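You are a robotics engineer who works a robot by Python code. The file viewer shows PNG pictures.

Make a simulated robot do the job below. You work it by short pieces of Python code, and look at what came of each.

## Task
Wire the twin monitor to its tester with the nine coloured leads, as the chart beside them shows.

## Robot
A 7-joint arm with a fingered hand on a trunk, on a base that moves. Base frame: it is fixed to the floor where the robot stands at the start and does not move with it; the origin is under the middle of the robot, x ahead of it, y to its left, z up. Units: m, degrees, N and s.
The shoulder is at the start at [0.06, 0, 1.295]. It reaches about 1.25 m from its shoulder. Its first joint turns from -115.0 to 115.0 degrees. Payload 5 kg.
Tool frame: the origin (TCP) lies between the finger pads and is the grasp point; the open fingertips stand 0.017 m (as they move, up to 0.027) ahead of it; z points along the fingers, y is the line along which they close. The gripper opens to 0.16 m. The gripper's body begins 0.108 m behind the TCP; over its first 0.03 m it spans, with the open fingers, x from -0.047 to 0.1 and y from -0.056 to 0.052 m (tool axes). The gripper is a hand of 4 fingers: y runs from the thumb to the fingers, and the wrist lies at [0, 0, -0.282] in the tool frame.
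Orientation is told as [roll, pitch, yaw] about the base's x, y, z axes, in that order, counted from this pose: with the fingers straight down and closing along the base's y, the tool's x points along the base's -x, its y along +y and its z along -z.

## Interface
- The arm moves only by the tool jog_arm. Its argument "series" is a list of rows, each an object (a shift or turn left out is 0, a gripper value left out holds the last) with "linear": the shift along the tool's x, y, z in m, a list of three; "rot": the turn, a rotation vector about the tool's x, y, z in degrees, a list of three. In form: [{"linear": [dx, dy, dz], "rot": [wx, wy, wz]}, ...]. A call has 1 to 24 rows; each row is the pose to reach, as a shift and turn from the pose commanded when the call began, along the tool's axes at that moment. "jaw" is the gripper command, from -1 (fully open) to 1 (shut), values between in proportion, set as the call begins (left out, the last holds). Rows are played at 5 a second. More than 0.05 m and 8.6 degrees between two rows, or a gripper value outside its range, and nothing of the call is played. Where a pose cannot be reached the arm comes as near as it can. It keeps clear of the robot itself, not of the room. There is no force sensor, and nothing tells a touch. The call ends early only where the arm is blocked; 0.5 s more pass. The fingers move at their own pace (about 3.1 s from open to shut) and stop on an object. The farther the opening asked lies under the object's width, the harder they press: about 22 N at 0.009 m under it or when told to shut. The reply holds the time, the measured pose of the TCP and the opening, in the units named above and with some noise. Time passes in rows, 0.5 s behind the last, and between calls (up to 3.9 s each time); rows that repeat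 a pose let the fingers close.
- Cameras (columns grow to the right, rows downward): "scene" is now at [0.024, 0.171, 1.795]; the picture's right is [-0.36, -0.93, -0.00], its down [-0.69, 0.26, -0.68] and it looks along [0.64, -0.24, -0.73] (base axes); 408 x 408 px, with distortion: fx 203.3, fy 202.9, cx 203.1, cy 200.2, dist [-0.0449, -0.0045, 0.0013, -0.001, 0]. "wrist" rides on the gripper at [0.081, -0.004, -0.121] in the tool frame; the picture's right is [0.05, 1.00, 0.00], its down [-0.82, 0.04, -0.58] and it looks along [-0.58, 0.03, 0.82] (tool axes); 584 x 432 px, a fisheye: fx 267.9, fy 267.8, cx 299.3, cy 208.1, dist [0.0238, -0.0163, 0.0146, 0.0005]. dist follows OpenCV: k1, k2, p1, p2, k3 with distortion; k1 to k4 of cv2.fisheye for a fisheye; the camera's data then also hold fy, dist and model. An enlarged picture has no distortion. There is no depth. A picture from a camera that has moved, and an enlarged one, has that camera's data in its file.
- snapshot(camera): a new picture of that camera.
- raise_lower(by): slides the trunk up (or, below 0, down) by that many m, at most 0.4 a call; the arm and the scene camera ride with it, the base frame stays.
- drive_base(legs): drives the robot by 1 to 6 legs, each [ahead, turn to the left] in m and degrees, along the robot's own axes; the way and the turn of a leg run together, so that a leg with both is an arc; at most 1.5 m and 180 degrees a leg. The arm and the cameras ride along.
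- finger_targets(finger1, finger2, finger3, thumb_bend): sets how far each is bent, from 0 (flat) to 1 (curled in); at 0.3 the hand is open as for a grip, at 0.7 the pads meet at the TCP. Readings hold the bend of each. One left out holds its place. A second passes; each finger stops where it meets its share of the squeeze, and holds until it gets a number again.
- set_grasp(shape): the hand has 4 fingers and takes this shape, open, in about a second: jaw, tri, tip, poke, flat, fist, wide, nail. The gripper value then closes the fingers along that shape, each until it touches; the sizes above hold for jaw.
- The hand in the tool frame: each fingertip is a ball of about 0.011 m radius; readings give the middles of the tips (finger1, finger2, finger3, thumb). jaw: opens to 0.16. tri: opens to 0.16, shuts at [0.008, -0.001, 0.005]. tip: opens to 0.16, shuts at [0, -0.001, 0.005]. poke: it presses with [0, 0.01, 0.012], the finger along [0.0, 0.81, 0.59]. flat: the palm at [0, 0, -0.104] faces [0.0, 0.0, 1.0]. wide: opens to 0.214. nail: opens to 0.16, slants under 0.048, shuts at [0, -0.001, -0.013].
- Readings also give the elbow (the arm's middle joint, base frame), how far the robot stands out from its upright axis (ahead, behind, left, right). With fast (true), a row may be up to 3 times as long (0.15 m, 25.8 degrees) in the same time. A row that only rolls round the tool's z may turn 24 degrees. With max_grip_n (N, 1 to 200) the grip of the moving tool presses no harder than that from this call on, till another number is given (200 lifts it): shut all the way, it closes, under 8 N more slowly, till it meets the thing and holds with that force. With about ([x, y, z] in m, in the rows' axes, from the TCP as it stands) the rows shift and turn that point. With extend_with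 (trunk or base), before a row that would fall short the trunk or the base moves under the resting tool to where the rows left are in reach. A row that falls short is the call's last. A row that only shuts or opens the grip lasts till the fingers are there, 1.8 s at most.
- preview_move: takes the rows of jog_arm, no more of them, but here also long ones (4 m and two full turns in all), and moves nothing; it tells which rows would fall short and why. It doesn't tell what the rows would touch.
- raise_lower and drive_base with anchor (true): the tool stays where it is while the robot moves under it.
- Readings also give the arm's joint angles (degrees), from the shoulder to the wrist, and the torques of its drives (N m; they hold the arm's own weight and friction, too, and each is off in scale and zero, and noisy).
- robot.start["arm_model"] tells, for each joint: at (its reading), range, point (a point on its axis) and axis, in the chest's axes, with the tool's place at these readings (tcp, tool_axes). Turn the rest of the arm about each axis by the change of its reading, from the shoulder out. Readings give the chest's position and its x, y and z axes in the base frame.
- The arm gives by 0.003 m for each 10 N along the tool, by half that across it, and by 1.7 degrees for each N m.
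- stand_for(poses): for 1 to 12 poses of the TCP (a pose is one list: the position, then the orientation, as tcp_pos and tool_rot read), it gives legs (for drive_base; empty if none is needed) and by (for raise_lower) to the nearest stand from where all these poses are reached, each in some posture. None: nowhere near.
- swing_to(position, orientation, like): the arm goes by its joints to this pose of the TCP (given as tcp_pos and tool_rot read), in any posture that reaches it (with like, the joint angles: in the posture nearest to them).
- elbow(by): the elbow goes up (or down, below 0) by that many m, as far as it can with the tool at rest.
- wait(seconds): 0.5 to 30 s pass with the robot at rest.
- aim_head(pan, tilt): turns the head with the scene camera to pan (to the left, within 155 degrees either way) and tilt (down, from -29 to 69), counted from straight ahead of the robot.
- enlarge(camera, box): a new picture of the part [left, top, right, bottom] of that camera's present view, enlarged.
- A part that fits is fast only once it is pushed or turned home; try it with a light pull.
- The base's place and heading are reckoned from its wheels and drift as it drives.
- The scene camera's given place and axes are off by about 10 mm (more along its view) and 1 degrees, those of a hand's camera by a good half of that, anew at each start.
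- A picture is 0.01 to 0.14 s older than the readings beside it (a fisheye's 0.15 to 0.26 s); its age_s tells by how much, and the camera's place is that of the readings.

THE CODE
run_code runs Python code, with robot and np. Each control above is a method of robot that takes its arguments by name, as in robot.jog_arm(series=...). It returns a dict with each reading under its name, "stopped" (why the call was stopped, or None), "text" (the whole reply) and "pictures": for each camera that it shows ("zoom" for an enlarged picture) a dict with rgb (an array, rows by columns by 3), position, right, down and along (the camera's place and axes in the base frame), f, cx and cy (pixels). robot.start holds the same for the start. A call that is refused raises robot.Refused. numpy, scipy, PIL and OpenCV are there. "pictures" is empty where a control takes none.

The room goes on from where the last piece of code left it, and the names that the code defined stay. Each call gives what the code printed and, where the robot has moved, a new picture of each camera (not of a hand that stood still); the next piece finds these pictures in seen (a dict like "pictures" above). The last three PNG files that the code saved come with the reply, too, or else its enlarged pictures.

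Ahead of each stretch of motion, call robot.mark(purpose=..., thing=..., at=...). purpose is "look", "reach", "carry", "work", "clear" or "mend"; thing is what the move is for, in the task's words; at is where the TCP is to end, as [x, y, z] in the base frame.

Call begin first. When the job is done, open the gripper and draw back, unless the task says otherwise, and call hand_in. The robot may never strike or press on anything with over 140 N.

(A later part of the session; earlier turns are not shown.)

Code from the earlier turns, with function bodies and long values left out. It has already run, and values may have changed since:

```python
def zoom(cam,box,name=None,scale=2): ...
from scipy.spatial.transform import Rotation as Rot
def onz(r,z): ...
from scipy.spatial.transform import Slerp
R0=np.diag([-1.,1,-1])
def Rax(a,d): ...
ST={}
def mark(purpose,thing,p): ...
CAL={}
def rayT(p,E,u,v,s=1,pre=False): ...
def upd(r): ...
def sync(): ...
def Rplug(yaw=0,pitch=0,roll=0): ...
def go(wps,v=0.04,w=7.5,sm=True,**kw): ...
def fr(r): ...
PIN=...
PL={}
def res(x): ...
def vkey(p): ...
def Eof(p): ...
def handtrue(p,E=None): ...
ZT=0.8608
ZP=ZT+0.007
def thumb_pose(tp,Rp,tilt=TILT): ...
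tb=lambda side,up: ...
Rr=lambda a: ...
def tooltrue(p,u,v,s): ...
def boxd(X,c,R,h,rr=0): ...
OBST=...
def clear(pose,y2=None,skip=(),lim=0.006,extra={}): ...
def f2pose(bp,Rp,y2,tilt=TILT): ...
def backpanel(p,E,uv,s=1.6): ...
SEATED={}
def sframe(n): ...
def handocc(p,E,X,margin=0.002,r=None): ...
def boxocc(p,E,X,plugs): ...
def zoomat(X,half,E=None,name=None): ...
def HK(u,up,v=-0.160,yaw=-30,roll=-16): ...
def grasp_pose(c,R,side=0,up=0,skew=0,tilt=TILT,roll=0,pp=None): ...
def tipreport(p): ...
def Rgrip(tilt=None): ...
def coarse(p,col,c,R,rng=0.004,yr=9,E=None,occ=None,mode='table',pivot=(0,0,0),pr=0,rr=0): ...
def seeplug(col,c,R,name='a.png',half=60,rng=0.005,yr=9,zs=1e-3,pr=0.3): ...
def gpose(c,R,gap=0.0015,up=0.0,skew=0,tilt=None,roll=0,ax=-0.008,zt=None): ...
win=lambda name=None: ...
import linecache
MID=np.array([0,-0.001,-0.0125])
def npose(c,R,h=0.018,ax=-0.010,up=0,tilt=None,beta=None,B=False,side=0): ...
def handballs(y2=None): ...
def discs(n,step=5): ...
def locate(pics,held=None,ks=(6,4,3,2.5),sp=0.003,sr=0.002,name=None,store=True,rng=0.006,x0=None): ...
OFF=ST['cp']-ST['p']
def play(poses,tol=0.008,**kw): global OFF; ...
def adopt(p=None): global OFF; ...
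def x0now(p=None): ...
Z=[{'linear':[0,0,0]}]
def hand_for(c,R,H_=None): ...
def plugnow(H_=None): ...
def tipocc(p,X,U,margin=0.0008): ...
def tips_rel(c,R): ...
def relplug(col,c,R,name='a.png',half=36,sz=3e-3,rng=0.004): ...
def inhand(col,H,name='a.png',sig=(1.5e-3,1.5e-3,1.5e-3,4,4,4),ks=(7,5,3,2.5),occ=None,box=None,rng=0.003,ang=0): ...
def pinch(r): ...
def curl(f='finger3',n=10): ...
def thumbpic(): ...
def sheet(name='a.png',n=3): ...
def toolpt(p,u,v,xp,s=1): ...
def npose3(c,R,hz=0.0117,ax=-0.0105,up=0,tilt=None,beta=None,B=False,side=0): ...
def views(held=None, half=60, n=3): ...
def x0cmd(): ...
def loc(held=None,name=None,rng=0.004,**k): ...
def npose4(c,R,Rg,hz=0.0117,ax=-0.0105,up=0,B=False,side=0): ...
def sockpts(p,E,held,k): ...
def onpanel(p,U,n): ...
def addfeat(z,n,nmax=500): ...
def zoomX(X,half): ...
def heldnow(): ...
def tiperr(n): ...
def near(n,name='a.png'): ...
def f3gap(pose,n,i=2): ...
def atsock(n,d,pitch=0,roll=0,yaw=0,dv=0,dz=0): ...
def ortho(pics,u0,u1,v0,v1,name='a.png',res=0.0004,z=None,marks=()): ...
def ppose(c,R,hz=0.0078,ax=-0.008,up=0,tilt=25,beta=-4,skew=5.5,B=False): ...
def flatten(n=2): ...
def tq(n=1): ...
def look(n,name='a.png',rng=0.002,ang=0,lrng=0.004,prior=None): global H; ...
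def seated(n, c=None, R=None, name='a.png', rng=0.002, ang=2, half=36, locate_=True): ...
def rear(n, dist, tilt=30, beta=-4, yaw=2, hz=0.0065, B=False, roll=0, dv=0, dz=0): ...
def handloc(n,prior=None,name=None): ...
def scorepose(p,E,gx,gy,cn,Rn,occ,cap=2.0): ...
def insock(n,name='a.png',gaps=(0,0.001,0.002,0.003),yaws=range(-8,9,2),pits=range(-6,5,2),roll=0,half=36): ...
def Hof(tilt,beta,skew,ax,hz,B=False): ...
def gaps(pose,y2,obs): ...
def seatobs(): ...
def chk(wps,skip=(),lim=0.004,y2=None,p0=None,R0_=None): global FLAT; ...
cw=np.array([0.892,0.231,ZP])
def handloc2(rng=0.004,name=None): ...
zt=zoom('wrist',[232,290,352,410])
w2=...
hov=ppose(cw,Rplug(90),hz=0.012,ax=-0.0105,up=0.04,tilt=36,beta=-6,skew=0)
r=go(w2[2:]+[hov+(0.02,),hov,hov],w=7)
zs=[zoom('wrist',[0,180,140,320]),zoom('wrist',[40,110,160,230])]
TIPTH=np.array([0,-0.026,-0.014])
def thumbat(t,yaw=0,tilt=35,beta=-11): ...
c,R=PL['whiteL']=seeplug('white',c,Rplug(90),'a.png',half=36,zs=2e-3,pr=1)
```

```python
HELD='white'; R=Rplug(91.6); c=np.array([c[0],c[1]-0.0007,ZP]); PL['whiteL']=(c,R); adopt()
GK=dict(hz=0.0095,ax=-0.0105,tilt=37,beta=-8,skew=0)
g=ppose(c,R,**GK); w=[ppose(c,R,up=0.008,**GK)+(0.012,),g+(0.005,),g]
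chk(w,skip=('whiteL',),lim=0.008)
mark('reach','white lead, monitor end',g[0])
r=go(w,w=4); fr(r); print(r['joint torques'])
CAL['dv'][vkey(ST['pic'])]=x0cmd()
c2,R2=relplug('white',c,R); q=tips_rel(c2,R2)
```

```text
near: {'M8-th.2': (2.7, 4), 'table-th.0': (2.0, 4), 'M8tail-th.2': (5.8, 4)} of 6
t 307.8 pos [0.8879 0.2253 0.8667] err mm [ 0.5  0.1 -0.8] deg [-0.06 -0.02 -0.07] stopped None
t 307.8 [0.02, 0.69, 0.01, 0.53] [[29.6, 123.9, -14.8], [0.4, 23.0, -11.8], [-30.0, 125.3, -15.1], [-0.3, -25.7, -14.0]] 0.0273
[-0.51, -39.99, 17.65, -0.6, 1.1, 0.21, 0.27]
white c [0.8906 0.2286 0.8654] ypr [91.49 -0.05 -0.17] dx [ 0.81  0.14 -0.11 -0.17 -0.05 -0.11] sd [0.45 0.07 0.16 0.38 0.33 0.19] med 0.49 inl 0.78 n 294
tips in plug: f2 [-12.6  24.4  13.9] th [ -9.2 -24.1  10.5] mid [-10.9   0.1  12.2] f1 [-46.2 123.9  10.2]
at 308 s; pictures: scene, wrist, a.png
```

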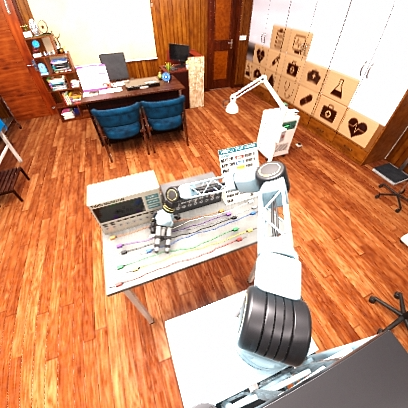

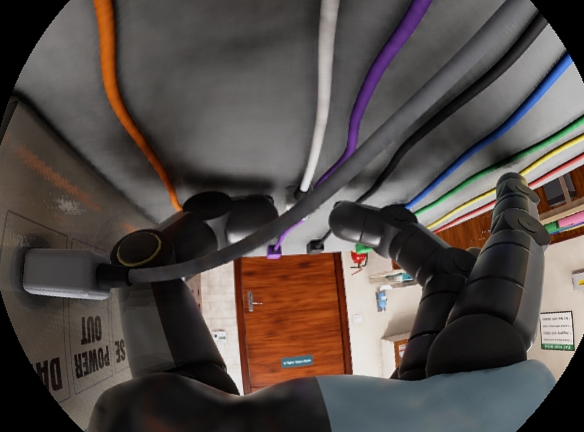

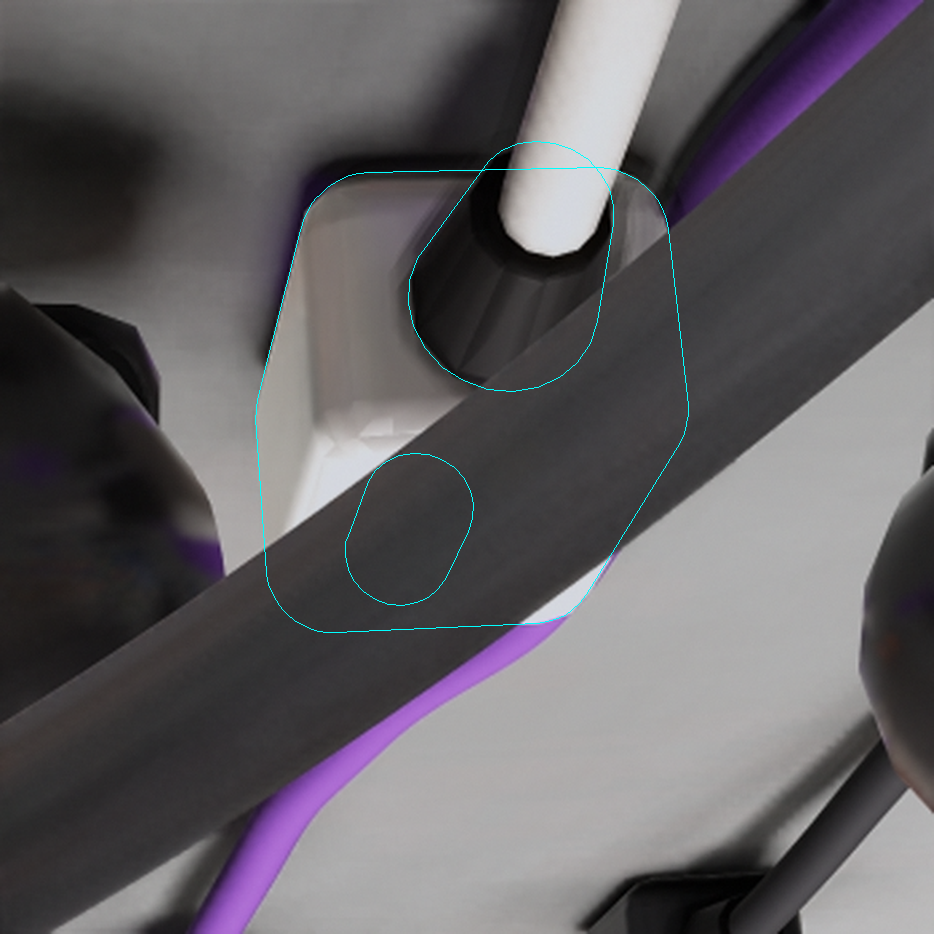

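```python
import inspect
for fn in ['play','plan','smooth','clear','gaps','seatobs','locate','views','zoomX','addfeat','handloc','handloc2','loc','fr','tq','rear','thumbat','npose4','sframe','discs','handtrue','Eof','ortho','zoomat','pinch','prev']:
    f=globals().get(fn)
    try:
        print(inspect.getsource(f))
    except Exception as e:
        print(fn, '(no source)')
p=sync()
from PIL import Image
Image.fromarray(p['rgb']).resize((1168,864),Image.LANCZOS).save('w.png')
```

```text
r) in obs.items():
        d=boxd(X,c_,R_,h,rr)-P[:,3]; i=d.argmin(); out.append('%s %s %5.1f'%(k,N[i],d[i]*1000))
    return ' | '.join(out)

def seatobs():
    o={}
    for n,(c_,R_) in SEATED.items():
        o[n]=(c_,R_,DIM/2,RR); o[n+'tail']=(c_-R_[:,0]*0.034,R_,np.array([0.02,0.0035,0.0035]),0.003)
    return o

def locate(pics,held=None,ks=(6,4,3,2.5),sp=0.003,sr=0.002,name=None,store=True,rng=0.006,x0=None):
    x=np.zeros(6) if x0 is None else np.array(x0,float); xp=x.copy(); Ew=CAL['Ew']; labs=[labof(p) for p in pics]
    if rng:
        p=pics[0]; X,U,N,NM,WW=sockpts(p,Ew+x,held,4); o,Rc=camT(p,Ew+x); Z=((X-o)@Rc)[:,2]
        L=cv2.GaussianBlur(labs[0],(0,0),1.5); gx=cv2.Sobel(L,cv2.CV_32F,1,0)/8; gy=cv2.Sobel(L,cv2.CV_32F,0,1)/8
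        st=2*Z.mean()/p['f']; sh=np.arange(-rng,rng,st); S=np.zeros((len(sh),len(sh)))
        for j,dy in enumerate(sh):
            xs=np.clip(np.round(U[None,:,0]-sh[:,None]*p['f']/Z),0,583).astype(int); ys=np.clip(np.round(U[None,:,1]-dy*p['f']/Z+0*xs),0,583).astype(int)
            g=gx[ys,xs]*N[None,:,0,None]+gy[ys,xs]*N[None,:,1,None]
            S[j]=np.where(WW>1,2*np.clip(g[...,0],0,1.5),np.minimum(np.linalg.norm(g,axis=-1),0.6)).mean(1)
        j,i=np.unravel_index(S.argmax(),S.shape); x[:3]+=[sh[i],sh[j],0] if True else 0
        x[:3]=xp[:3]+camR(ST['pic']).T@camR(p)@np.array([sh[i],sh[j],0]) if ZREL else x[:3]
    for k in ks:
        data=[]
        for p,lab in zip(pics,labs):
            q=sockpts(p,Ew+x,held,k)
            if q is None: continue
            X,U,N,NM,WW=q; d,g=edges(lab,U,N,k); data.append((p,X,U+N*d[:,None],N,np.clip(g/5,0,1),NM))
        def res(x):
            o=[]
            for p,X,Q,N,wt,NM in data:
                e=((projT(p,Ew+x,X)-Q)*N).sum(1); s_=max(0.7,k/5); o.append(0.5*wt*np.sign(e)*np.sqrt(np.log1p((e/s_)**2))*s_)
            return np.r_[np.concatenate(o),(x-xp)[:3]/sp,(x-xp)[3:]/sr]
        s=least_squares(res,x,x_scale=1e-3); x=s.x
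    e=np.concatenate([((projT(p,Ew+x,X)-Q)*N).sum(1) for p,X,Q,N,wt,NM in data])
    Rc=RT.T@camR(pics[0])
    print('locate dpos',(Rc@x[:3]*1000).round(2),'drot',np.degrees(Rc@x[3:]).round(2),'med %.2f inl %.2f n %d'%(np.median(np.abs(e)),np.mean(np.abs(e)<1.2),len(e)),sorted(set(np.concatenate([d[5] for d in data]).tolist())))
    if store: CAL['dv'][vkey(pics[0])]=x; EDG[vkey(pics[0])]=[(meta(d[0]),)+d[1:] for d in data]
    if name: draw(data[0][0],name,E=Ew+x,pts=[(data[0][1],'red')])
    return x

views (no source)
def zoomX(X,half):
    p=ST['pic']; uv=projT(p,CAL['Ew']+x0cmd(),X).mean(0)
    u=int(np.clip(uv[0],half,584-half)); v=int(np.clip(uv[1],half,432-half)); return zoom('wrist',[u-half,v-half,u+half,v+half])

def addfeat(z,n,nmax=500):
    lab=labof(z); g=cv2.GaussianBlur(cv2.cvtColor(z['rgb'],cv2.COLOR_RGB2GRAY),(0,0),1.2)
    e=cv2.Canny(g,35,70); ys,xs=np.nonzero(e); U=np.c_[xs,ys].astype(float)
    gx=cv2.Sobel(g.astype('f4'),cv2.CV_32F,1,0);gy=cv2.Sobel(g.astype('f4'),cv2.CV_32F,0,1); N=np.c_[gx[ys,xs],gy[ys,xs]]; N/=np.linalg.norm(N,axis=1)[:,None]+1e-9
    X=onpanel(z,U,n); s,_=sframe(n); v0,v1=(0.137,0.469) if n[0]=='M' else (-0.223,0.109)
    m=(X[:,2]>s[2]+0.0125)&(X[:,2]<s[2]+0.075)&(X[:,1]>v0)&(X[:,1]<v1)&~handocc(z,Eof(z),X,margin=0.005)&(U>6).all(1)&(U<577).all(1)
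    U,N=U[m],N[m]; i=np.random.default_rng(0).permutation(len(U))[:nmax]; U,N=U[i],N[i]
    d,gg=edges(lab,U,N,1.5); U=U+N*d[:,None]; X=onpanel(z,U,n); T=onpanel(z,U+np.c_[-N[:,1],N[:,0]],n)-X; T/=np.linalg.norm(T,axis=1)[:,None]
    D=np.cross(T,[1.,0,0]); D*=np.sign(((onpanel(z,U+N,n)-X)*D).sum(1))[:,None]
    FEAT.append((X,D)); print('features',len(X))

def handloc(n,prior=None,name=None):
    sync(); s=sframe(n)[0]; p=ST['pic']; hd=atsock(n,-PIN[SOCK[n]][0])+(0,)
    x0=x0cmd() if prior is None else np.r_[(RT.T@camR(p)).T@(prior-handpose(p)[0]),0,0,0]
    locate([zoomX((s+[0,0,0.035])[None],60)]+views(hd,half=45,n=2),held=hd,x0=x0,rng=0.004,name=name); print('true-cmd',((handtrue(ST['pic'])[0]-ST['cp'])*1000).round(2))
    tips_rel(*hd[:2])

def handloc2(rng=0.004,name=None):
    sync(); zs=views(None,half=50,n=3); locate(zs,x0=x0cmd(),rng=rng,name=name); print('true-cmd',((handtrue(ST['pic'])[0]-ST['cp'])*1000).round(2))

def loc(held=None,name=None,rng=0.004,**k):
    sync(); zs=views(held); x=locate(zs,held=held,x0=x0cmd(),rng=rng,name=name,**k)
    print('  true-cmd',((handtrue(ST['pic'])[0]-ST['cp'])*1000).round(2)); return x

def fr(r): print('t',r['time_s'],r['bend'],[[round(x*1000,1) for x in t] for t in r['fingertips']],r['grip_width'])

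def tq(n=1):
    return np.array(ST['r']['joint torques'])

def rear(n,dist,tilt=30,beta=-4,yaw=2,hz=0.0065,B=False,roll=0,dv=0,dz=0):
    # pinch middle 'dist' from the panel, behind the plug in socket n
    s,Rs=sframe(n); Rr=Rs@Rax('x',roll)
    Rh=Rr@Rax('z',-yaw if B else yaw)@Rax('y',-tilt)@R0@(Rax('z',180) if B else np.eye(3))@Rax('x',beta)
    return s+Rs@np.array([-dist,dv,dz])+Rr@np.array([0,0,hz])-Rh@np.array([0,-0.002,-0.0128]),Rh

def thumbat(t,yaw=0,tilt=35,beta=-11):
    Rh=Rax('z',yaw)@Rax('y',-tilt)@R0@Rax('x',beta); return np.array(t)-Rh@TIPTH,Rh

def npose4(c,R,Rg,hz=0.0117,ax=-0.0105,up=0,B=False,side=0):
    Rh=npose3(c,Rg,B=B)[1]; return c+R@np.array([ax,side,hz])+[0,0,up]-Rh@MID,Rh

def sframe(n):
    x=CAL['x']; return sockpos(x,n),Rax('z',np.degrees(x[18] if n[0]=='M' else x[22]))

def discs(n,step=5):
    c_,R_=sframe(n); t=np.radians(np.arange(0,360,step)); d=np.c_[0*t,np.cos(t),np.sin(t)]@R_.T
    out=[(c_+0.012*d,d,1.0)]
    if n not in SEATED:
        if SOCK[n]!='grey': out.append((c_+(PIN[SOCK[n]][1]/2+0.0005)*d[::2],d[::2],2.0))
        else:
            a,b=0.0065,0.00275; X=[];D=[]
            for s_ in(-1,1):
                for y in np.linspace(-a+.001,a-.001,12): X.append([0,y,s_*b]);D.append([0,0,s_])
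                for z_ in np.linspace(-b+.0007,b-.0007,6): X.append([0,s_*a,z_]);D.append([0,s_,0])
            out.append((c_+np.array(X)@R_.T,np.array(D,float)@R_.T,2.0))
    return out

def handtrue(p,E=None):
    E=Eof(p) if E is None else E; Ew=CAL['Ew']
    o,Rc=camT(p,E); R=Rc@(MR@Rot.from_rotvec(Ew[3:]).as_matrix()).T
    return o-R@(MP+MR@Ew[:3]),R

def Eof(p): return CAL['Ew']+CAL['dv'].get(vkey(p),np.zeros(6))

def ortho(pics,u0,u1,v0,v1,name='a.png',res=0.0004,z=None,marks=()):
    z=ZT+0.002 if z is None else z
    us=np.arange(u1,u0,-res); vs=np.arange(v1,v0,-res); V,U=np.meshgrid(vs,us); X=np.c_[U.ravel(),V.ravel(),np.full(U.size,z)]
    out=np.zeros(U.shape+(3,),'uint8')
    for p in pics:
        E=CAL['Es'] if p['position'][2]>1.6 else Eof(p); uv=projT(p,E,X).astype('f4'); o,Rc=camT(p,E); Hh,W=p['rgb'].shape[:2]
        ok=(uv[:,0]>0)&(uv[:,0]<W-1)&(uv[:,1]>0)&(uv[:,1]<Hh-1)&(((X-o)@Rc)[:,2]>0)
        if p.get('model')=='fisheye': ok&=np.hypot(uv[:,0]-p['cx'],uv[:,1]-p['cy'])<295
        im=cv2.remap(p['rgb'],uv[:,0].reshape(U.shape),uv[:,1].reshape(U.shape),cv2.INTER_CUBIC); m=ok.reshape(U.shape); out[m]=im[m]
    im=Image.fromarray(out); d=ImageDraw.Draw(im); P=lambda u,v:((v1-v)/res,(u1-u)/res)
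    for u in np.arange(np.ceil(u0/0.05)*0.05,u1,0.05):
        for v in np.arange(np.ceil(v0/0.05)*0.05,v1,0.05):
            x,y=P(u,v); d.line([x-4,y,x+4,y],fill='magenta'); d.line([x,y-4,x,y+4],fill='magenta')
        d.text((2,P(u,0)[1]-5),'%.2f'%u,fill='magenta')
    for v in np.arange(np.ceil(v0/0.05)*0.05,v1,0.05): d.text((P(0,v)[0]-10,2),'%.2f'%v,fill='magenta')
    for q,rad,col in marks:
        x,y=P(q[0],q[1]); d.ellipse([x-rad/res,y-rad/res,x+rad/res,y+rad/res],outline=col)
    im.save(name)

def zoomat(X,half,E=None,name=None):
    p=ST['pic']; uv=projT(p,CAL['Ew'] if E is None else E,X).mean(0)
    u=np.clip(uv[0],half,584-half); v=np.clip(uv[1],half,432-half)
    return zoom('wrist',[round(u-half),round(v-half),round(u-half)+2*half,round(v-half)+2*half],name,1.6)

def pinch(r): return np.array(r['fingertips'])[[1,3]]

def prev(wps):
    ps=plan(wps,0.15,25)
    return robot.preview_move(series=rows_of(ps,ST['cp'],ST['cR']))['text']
at 308 s; pictures: w.png
```

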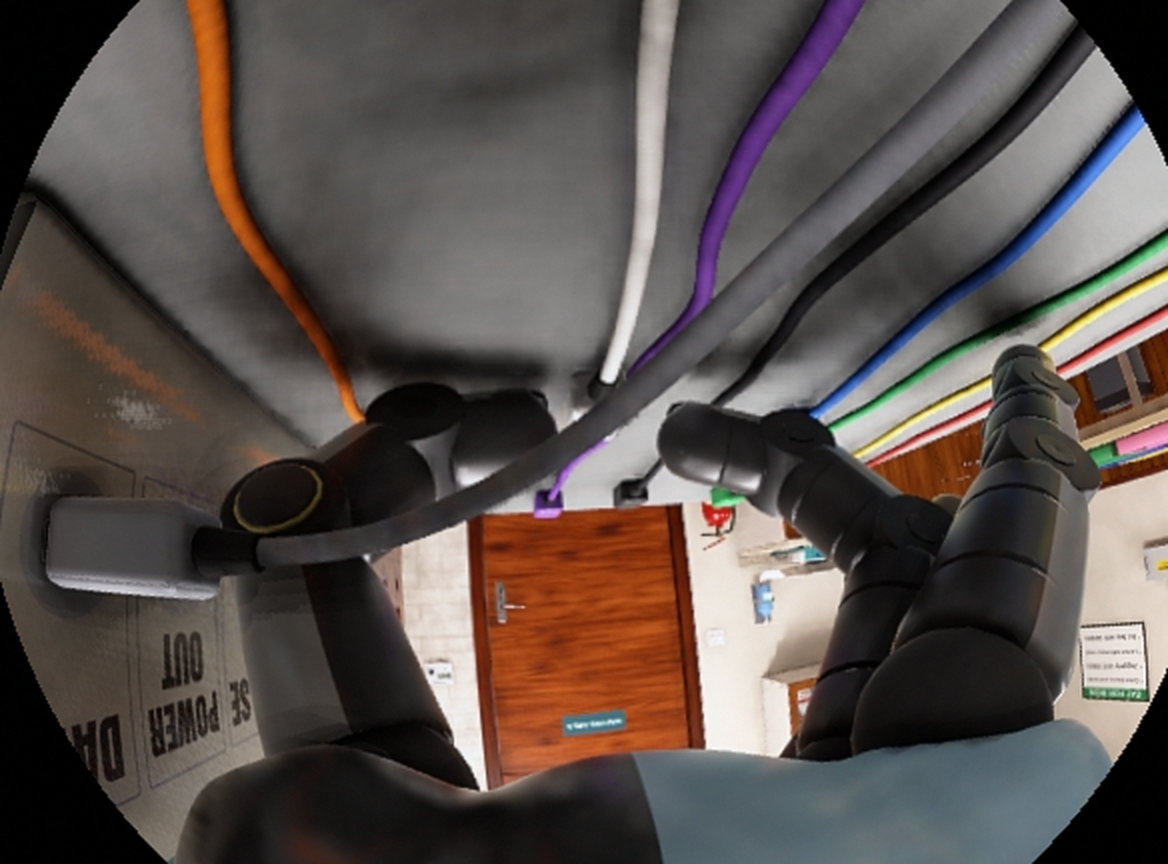

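```python
print(ST['cp'],Rot.from_matrix(ST['cR']).as_euler('ZYX',degrees=True)); fr(ST['r']); print(GK, MID, PIN, SEATED.keys(), PL.keys())
print(c,c2)
```

```text
[0.8873 0.2253 0.8675] [-88.4  37.  172. ]
t 307.8 [0.02, 0.69, 0.01, 0.53] [[29.6, 123.9, -14.8], [0.4, 23.0, -11.8], [-30.0, 125.3, -15.1], [-0.3, -25.7, -14.0]] 0.0273
{'hz': 0.0095, 'ax': -0.0105, 'tilt': 37, 'beta': -8, 'skew': 0} [ 0.     -0.001  -0.0125] {'red': (0.03, 0.00635), 'blue': (0.03, 0.00635), 'yellow': (0.03, 0.00635), 'green': (0.014, 0.0035), 'purple': (0.014, 0.0035), 'orange': (0.014, 0.0035), 'black': (0.009, 0.0055), 'white': (0.009, 0.0055), 'grey': (0.007, 0.012)} dict_keys(['M8']) dict_keys(['blackR', 'purpleR', 'redR', 'greenR', 'yellowR', 'orangeR', 'greyR', 'blueR', 'whiteR', 'orangeL', 'purpleL', 'blackL', 'blueL', 'greenL', 'yellowL', 'redL', 'whiteL'])
[0.89   0.2285 0.8678] [0.8906 0.2286 0.8654]
at 308 s; pictures: none, as the robot has not moved
```

```python
hp,hR=handtrue(ST['pic']); print(hp,ST['cp'],OFF)
FLAT=True
for dz in (0,-0.002,-0.004):
    print(dz,gaps((hp+[0,0,dz]+(c-c2),hR),0.023,{**seatobs(),**{k:v for k,v in OBST.items()}}))
FLAT=None
c3,R3=relplug('white',c2,R2); tips_rel(c3,R3)
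```

```text
[0.8873 0.2253 0.8675] [0.8873 0.2253 0.8675] [ 0.0002  0.002  -0.0014]
0 M8 th.2   4.1 | M8tail th.2   7.3 | table th.0   4.6 | monitor th.2  12.7 | tester palm  22.6 | chart wrist 281.2
-0.002 M8 th.2   3.2 | M8tail th.2   6.0 | table th.0   2.6 | monitor th.2  12.7 | tester palm  22.6 | chart wrist 280.8
-0.004 M8 th.2   2.2 | M8tail th.2   4.8 | table th.0   0.6 | monitor th.2  12.7 | tester palm  22.6 | chart wrist 280.5
white c [0.8905 0.2286 0.8654] ypr [91.51 -0.16 -0.33] dx [-0.1  -0.05 -0.01 -0.16 -0.11  0.02] sd [0.44 0.07 0.16 0.39 0.33 0.19] med 0.54 inl 0.78 n 293
tips in plug: f2 [-12.4  24.3  13.9] th [ -9.1 -24.2  10.4] mid [-10.8   0.1  12.1] f1 [-46.1 123.8  10.6]
at 308 s; pictures: a.png
```

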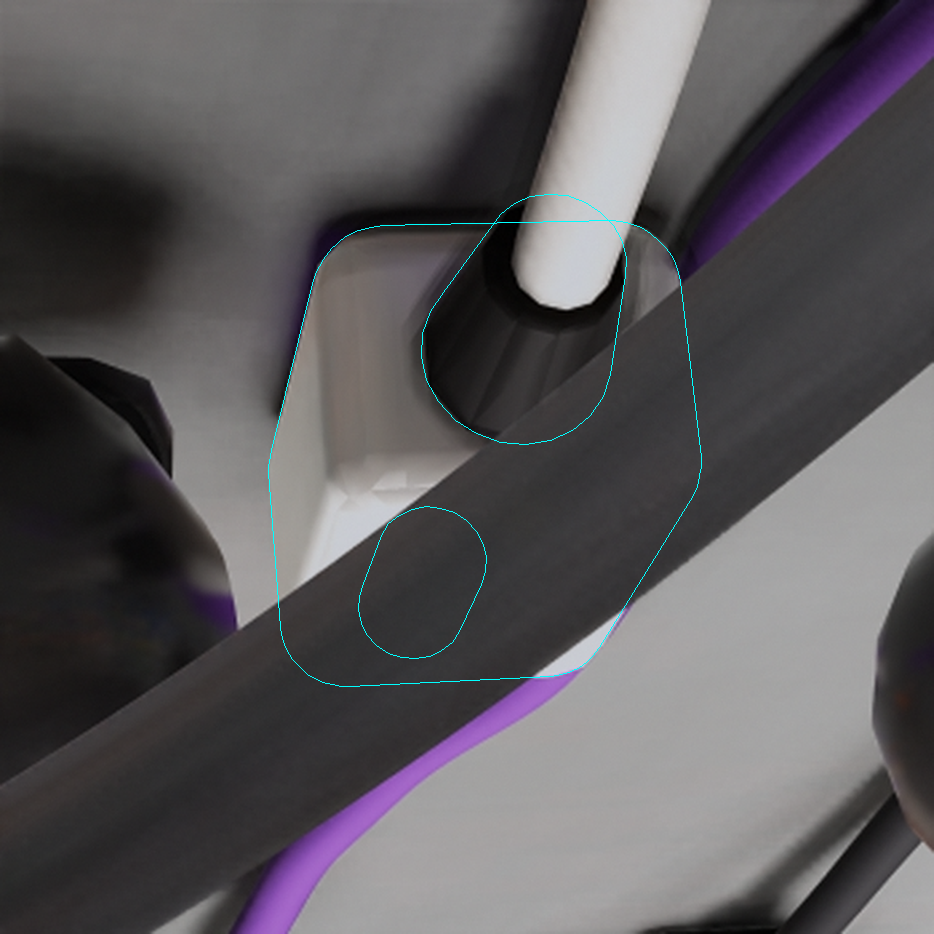

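```python
mark('reach','white lead, monitor end',ST['cp']+[0,0,-0.0028])
go([(ST['cp']+[0,0,-0.0028],ST['cR'])],sm=False)
q0=tq()
r=upd(robot.jog_arm(series=Z*5,jaw=1,max_grip_n=6)); fr(r)
sync()
hp,hR=ST['cp'],ST['cR']
H=((c2-hp)@hR,hR.T@R2)
H=inhand('white',H,rng=0.003)
Image.fromarray(ST['pic']['rgb']).resize((1168,864),Image.LANCZOS).save('w.png')
```

```text
t 308.4 pos [0.8875 0.2262 0.8654] err mm [0.2 0.9 0.7] deg [-0.17  0.01 -0.1 ] stopped None
t 310.7 [0.08, 0.73, 0.2, 0.58] [[30.0, 117.4, -8.0], [0.0, 14.9, -12.5], [-29.7, 102.6, 0.6], [-0.6, -19.3, -13.2]] 0.0111
white c [0.8873 0.2278 0.8698] ypr [93.26 -2.23 -0.81] dx [ 0.26  0.29  0.27 -1.39 -2.68  1.76] sd [0.47 0.14 0.17 0.66 0.61 0.79] med 0.49 inl 0.81 n 136
tips in plug [[-11.5, 14.8, 10.3], [-9.7, -19.1, 6.4]] H [-4.29 -1.75  0.25] tilt 34.2 change mm [0.44 1.6  1.55] deg [-1.39 -2.68  1.76]
at 311 s; pictures: scene, wrist, a.png, w.png
```

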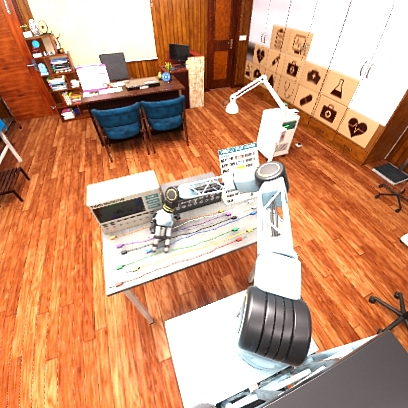

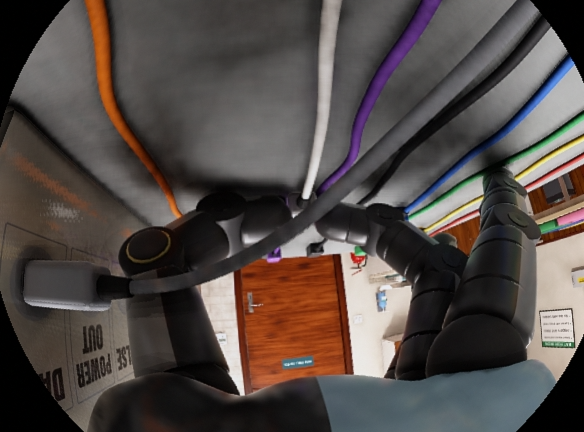

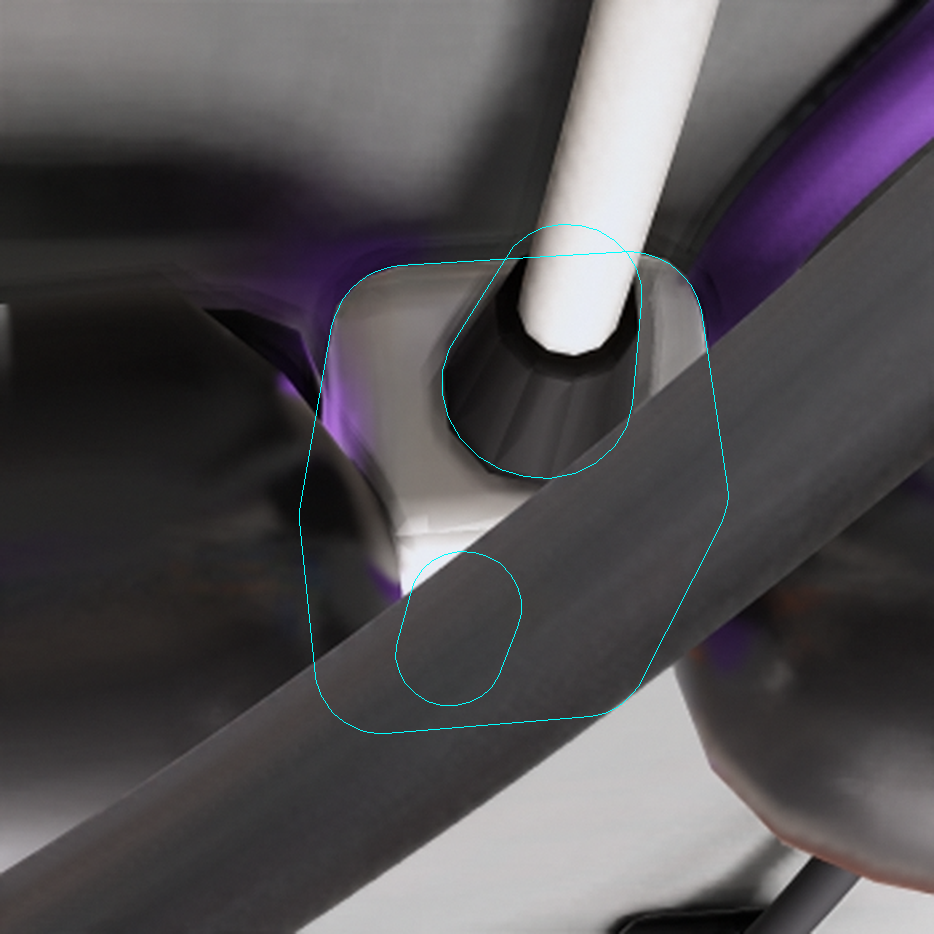

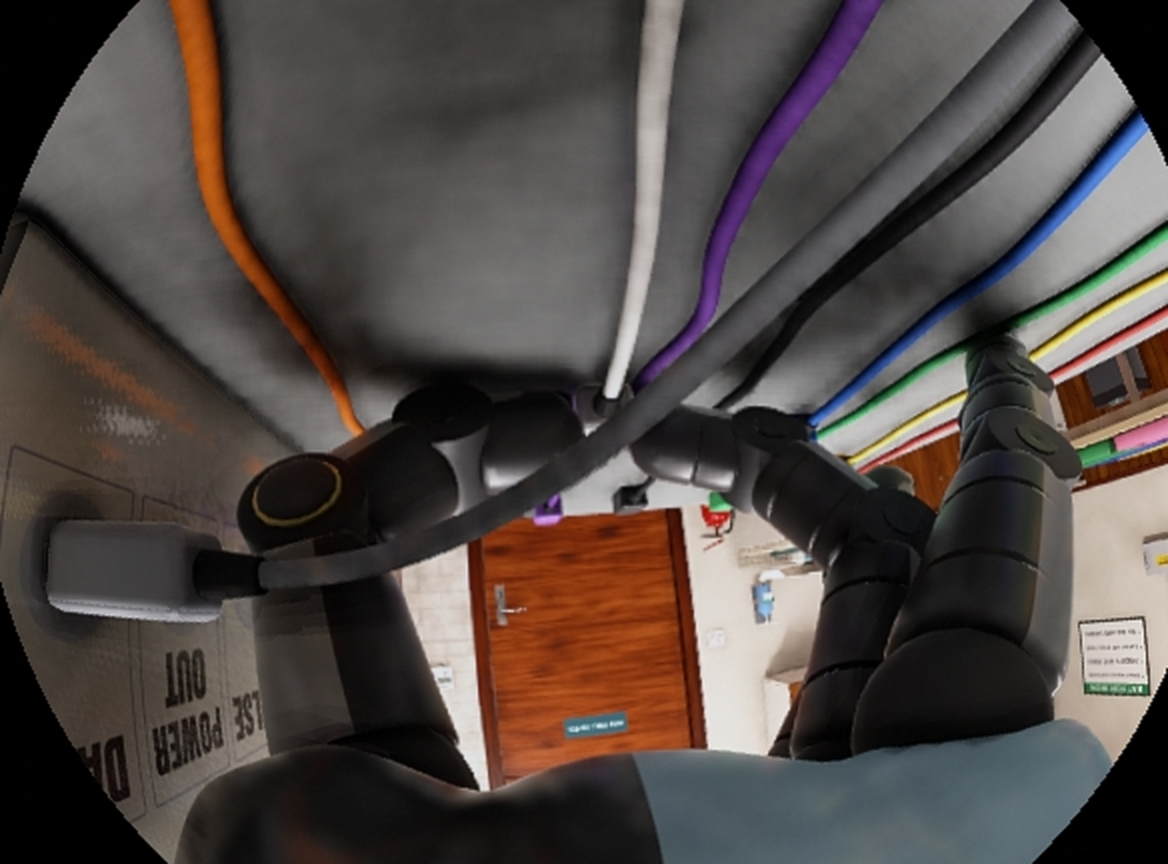

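```python
p0,R0_=ST['cp'].copy(),ST['cR'].copy()
W=[(p0+[-0.003,0.003,0.008],R0_,0.009),(p0+[-0.012,0.012,0.03],R0_,0.012)]
chk(W,skip=('whiteL','table'),lim=0.006,y2=0.015)
for roll in (-4,-8):
    tgt=hand_for(*atsock('M6',0.025,roll=roll))
    home=hand_for(*atsock('M6',-0.009,roll=roll))
    FLAT=True; print(roll,gaps(home,0.015,{**seatobs(),'monitor':OBST['monitor']})); print('  open',gaps(home,0.023,{**seatobs(),'monitor':OBST['monitor']})); FLAT=None
    print(Rot.from_matrix(home[1]).as_euler('ZYX',degrees=True))
```

```text
near: {} of 5
-4 M8 th.1  12.2 | M8tail th.1  15.9 | monitor f3.0  -2.7
  open M8 th.1   7.0 | M8tail th.1  11.6 | monitor f3.0  -2.7
[-179.843    34.3364  174.9922]
-8 M8 th.1  15.4 | M8tail th.1  19.7 | monitor f3.0  -2.7
  open M8 th.1   9.9 | M8tail th.1  14.9 | monitor f3.0  -2.7
[-177.1149   34.2417  179.8327]
at 311 s; pictures: none, as the robot has not moved
```

```python
PL.pop('whiteL',None)
tgt=hand_for(*atsock('M6',0.03,roll=-5,yaw=1))
mid=(np.array([0.885,0.243,0.925]),Slerp([0,1],Rot.from_matrix([R0_,tgt[1]]))(0.3).as_matrix())
W2=[mid,(tgt[0]+[-0.012,0,0.008],tgt[1]),tgt]
chk(W+W2,skip=('table',),lim=0.008,y2=0.015)
print(tgt[0])
mark('carry','white lead, monitor end',tgt[0])
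go(W,sm=False)
fr(ST['r']); sync(); H=inhand('white',H,rng=0.002)
Image.fromarray(ST['pic']['rgb']).resize((1168,864),Image.LANCZOS).save('w.png')
```

```text
near: {'M8-th.2': (6.3, 0), 'M8tail-th.2': (7.7, 0)} of 40
[0.9342 0.2321 0.9103]
t 312.1 pos [0.8748 0.2376 0.8942] err mm [-0.5  0.4 -0.6] deg [-0.26 -0.04 -0.16] stopped None
t 312.1 [0.22, 0.73, 0.25, 0.58] [[30.2, 99.8, 2.3], [0.0, 14.9, -12.5], [-30.4, 96.8, 3.4], [-0.6, -19.3, -13.2]] 0.0106
white c [0.8766 0.239  0.898 ] ypr [92.44 -3.31 -1.03] dx [-0.44 -0.2   0.27  0.57 -0.86 -0.72] sd [0.7  0.15 0.27 1.56 0.74 0.75] med 0.50 inl 0.79 n 138
tips in plug [[-11.2, 15.2, 10.0], [-9.0, -18.8, 6.4]] H [-4.17 -2.1  -0.29] tilt 33.3 change mm [-0.39 -0.42  0.31] deg [ 0.57 -0.86 -0.72]
at 312 s; pictures: scene, wrist, a.png, w.png
```

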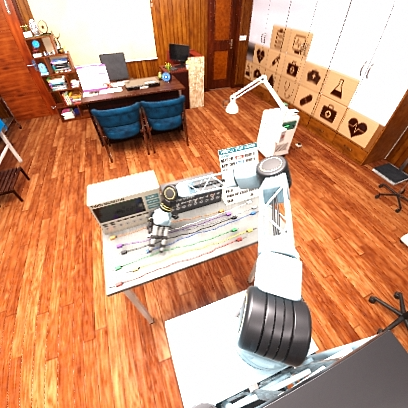

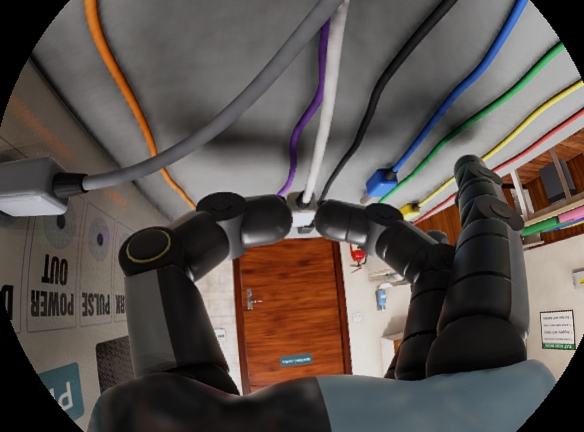

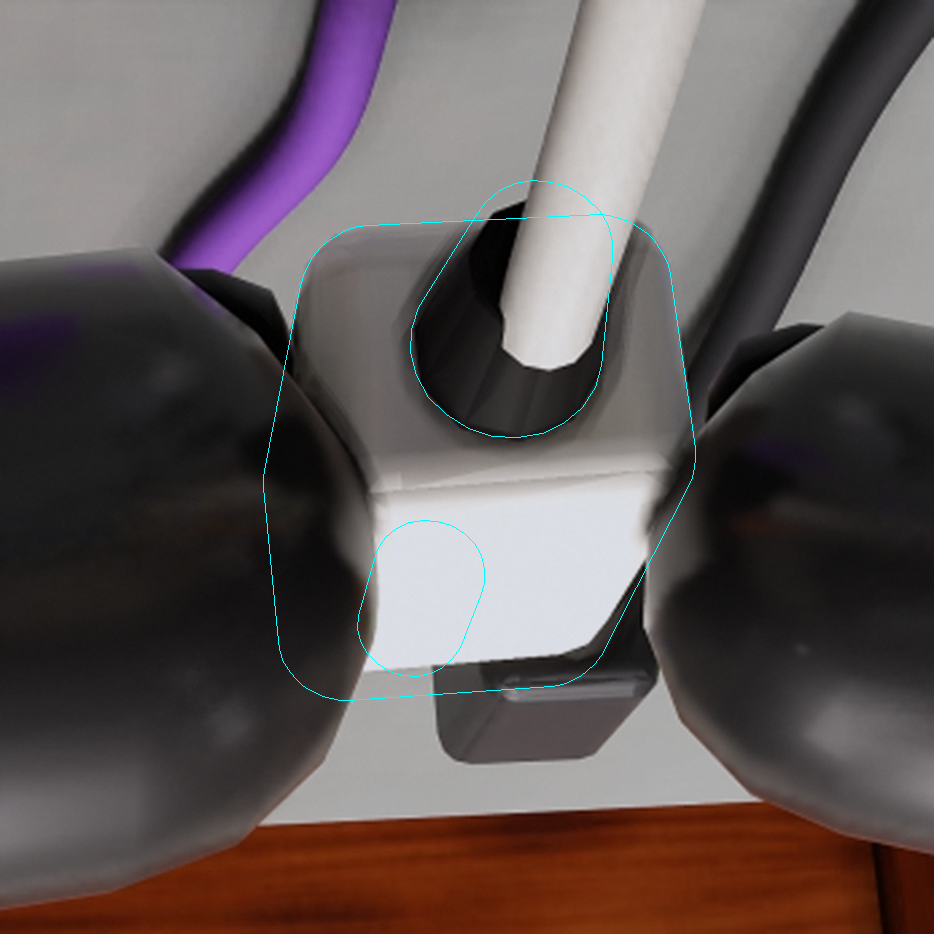

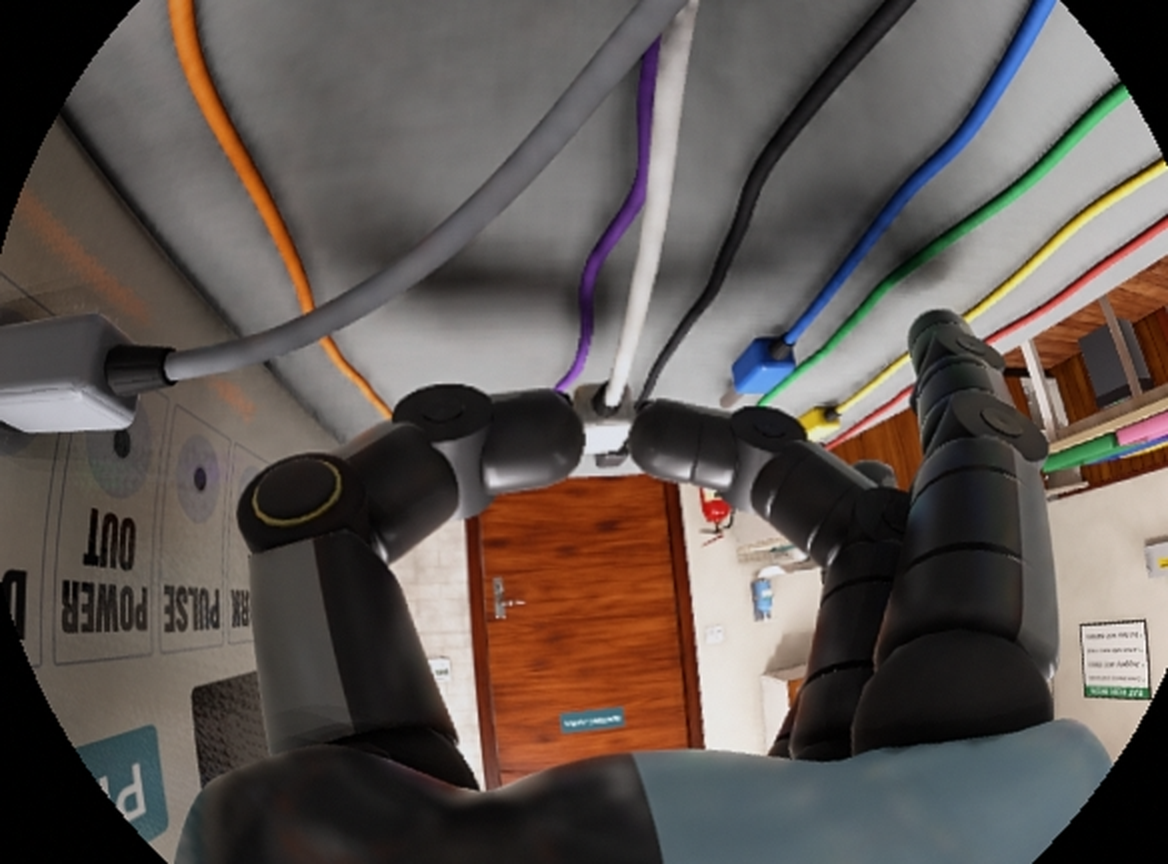

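```python
H=(H[0]+H[1]@np.array([0,0,-0.0005]),H[1]@Rax('y',3.5))
H=inhand('white',H,rng=0,ks=(4,3,2.5),name='b.png')
tgt=hand_for(*atsock('M6',0.028,roll=-5,yaw=0.5))
W2=[mid,(tgt[0]+[-0.012,0,0.008],tgt[1]),tgt]
chk(W2,skip=('table',),lim=0.008,y2=0.015)
go(W2+[tgt],v=0.03,jaw=1,max_grip_n=200)
flatten()
t=look('M6')
Image.fromarray(ST['pic']['rgb']).resize((1168,864),Image.LANCZOS).save('w.png')
```

```text
white c [0.8765 0.2393 0.8972] ypr [93.15  0.78 -1.81] dx [ 0.29  0.19 -0.31 -0.79  0.57  0.79] sd [0.68 0.13 0.23 0.51 0.4  0.34] med 0.23 inl 0.92 n 141
tips in plug [[-12.0, 15.0, 10.2], [-10.0, -18.9, 6.3]] H [-3.93 -2.03  0.57] tilt 37.4 change mm [ 0.29  0.19 -0.31] deg [-0.79  0.57  0.79]
near: {} of 35
t 315.7 pos [0.9356 0.2352 0.91  ] err mm [-0.7  2.6 -0.6] deg [ 0.14  0.16 -0.05] stopped None
t 317.6 [0.01, 0.73, 0.0, 0.58] [[30.4, 123.7, -13.5], [0.1, 13.4, -11.8], [-29.9, 126.5, -16.3], [0.1, -17.7, -14.2]] 0.1299
locate dpos [-1.28  1.41 -0.51] drot [ 0.   -0.03 -0.07] med 0.37 inl 0.93 n 1068 ['M1', 'M2', 'M3', 'M6', 'txt']
true-cmd [-1.96  1.45  0.12]
white c [0.938  0.2327 0.9116] ypr [ 0.05 -1.89 -3.69] dx [ 0.25  0.02 -0.34  1.17 -2.01 -0.68] sd [0.68 0.21 0.22 0.58 0.35 1.17] med 0.30 inl 0.96 n 116
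tips in plug [[-11.3, 13.1, 10.4], [-10.8, -18.0, 8.5]] H [-3.36 -1.6   1.35] tilt 35.3 change mm [-0.    0.57 -0.9 ] deg [ 1.17 -2.01 -0.68]
finger gap 39.5
tip rel. hole mm [-29.97   1.69  -0.08] ypr [-0.11 -1.89 -3.69]
at 318 s; pictures: scene, wrist, b.png, a.png, w.png
```

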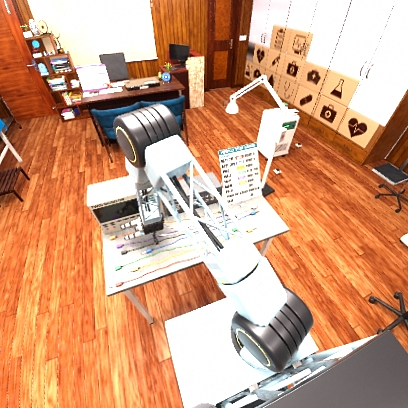

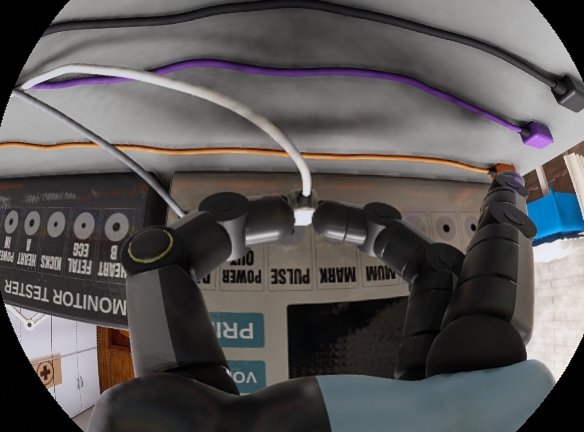

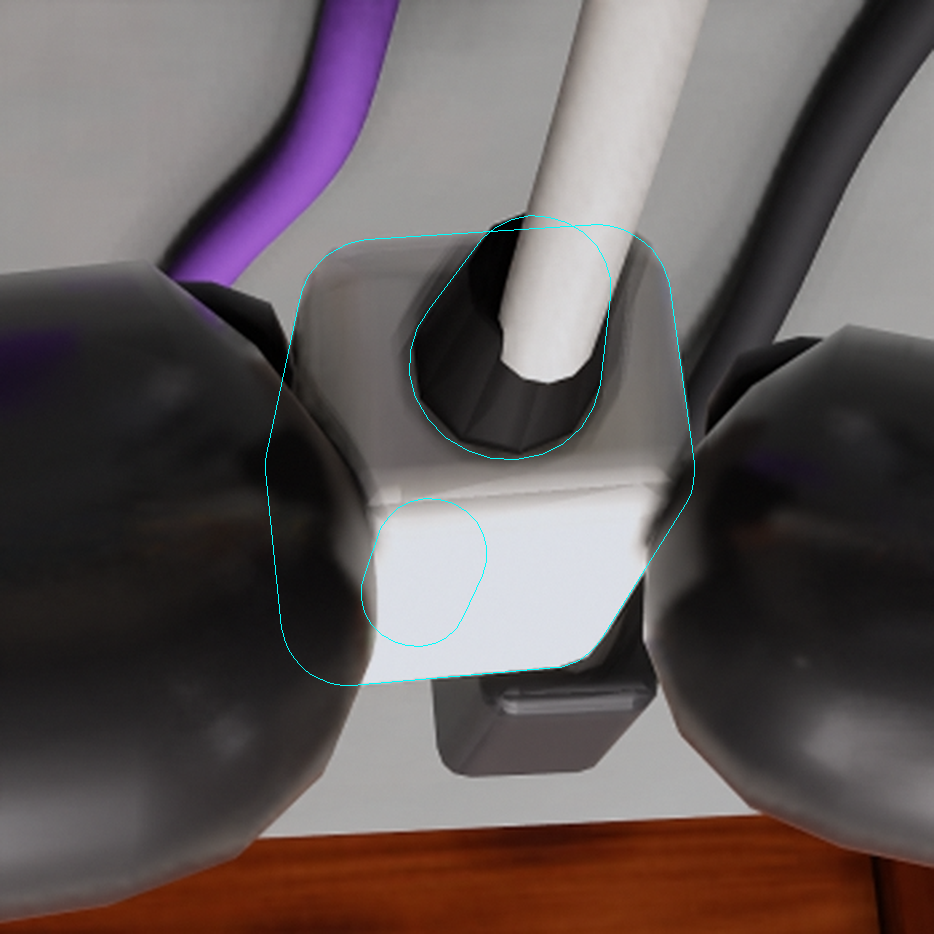

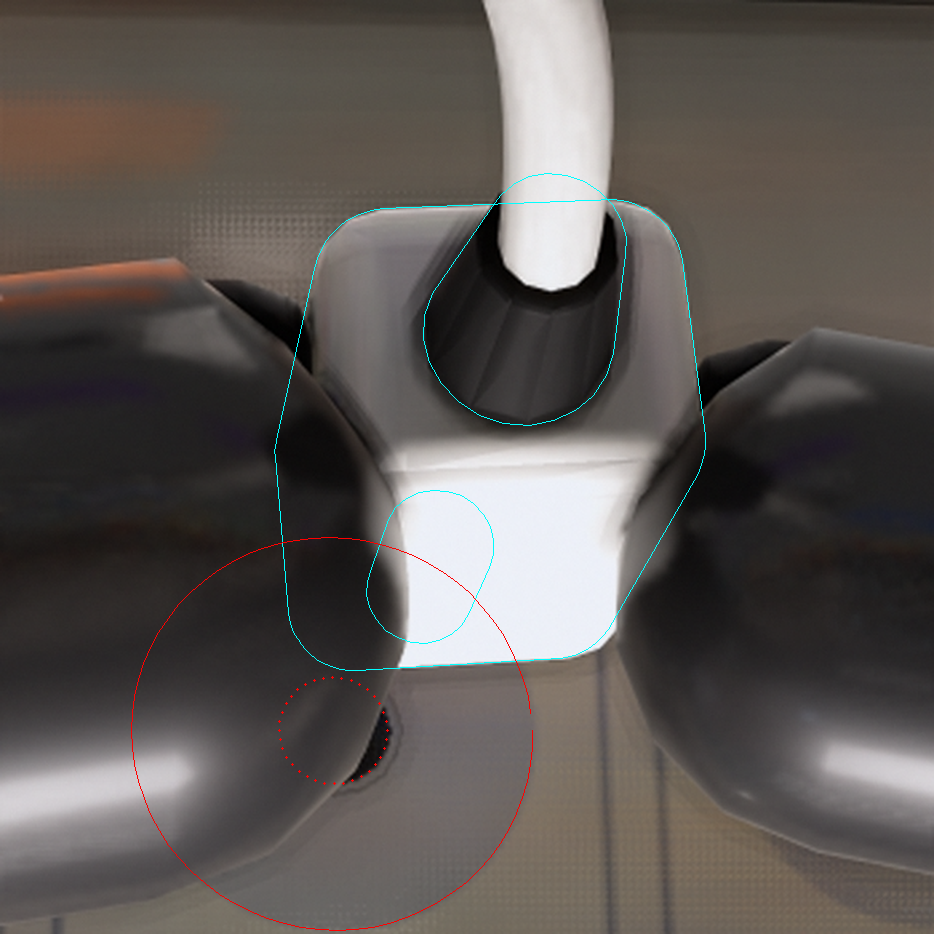

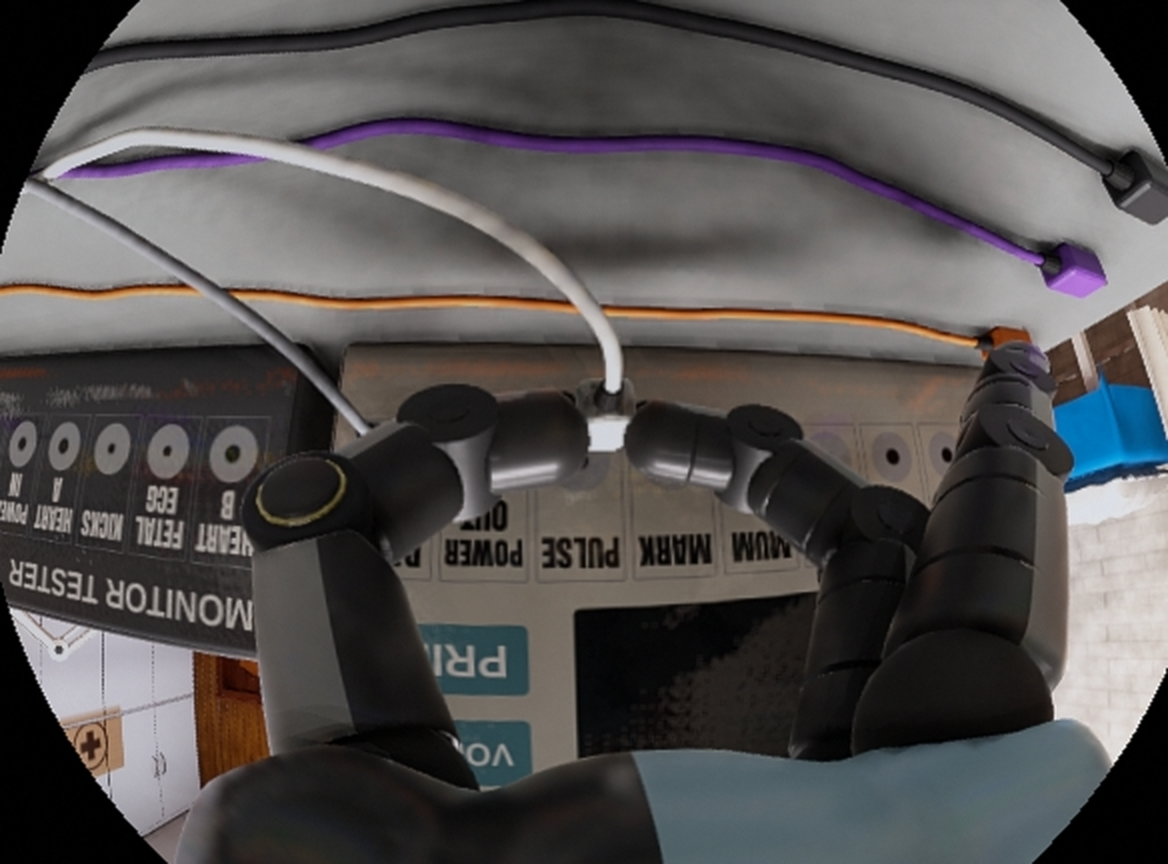

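```python
adopt()
KW=dict(roll=-4,yaw=0.7,pitch=0.3)
tgt=hand_for(*atsock('M6',0.0025,**KW))
home=hand_for(*atsock('M6',-0.009,**KW)); print('f3 at home',f3gap(home,'M6'))
mark('work','white lead into PULSE socket of the monitor',home[0])
go([tgt,tgt],v=0.012,sm=False)
t=look('M6',rng=0)
```

```text
f3 at home 0.9
t 318.8 pos [0.9614 0.2329 0.9114] err mm [-0.4  0.8 -0.5] deg [-0.32  0.13  0.03] stopped None
locate dpos [-1.71 -0.69  0.33] drot [ 0.07 -0.04  0.02] med 0.50 inl 0.88 n 847 ['M1', 'M2', 'M3', 'M4', 'M6', 'txt']
true-cmd [-0.87 -1.02  0.43]
white c [0.9651 0.2299 0.9128] ypr [ 1.62  0.14 -3.99] dx [ 0.48  0.22 -0.19  0.26 -0.29  0.68] sd [0.59 0.26 0.22 0.64 0.33 1.36] med 0.25 inl 0.96 n 117
tips in plug [[-11.6, 13.1, 10.6], [-11.4, -18.0, 8.9]] H [-3.63 -1.44  1.82] tilt 35.1 change mm [ 0.48  0.22 -0.19] deg [ 0.26 -0.29  0.68]
finger gap 13.4
tip rel. hole mm [-2.9  -0.5   0.28] ypr [ 1.46  0.14 -3.99]
at 319 s; pictures: scene, wrist, a.png
```

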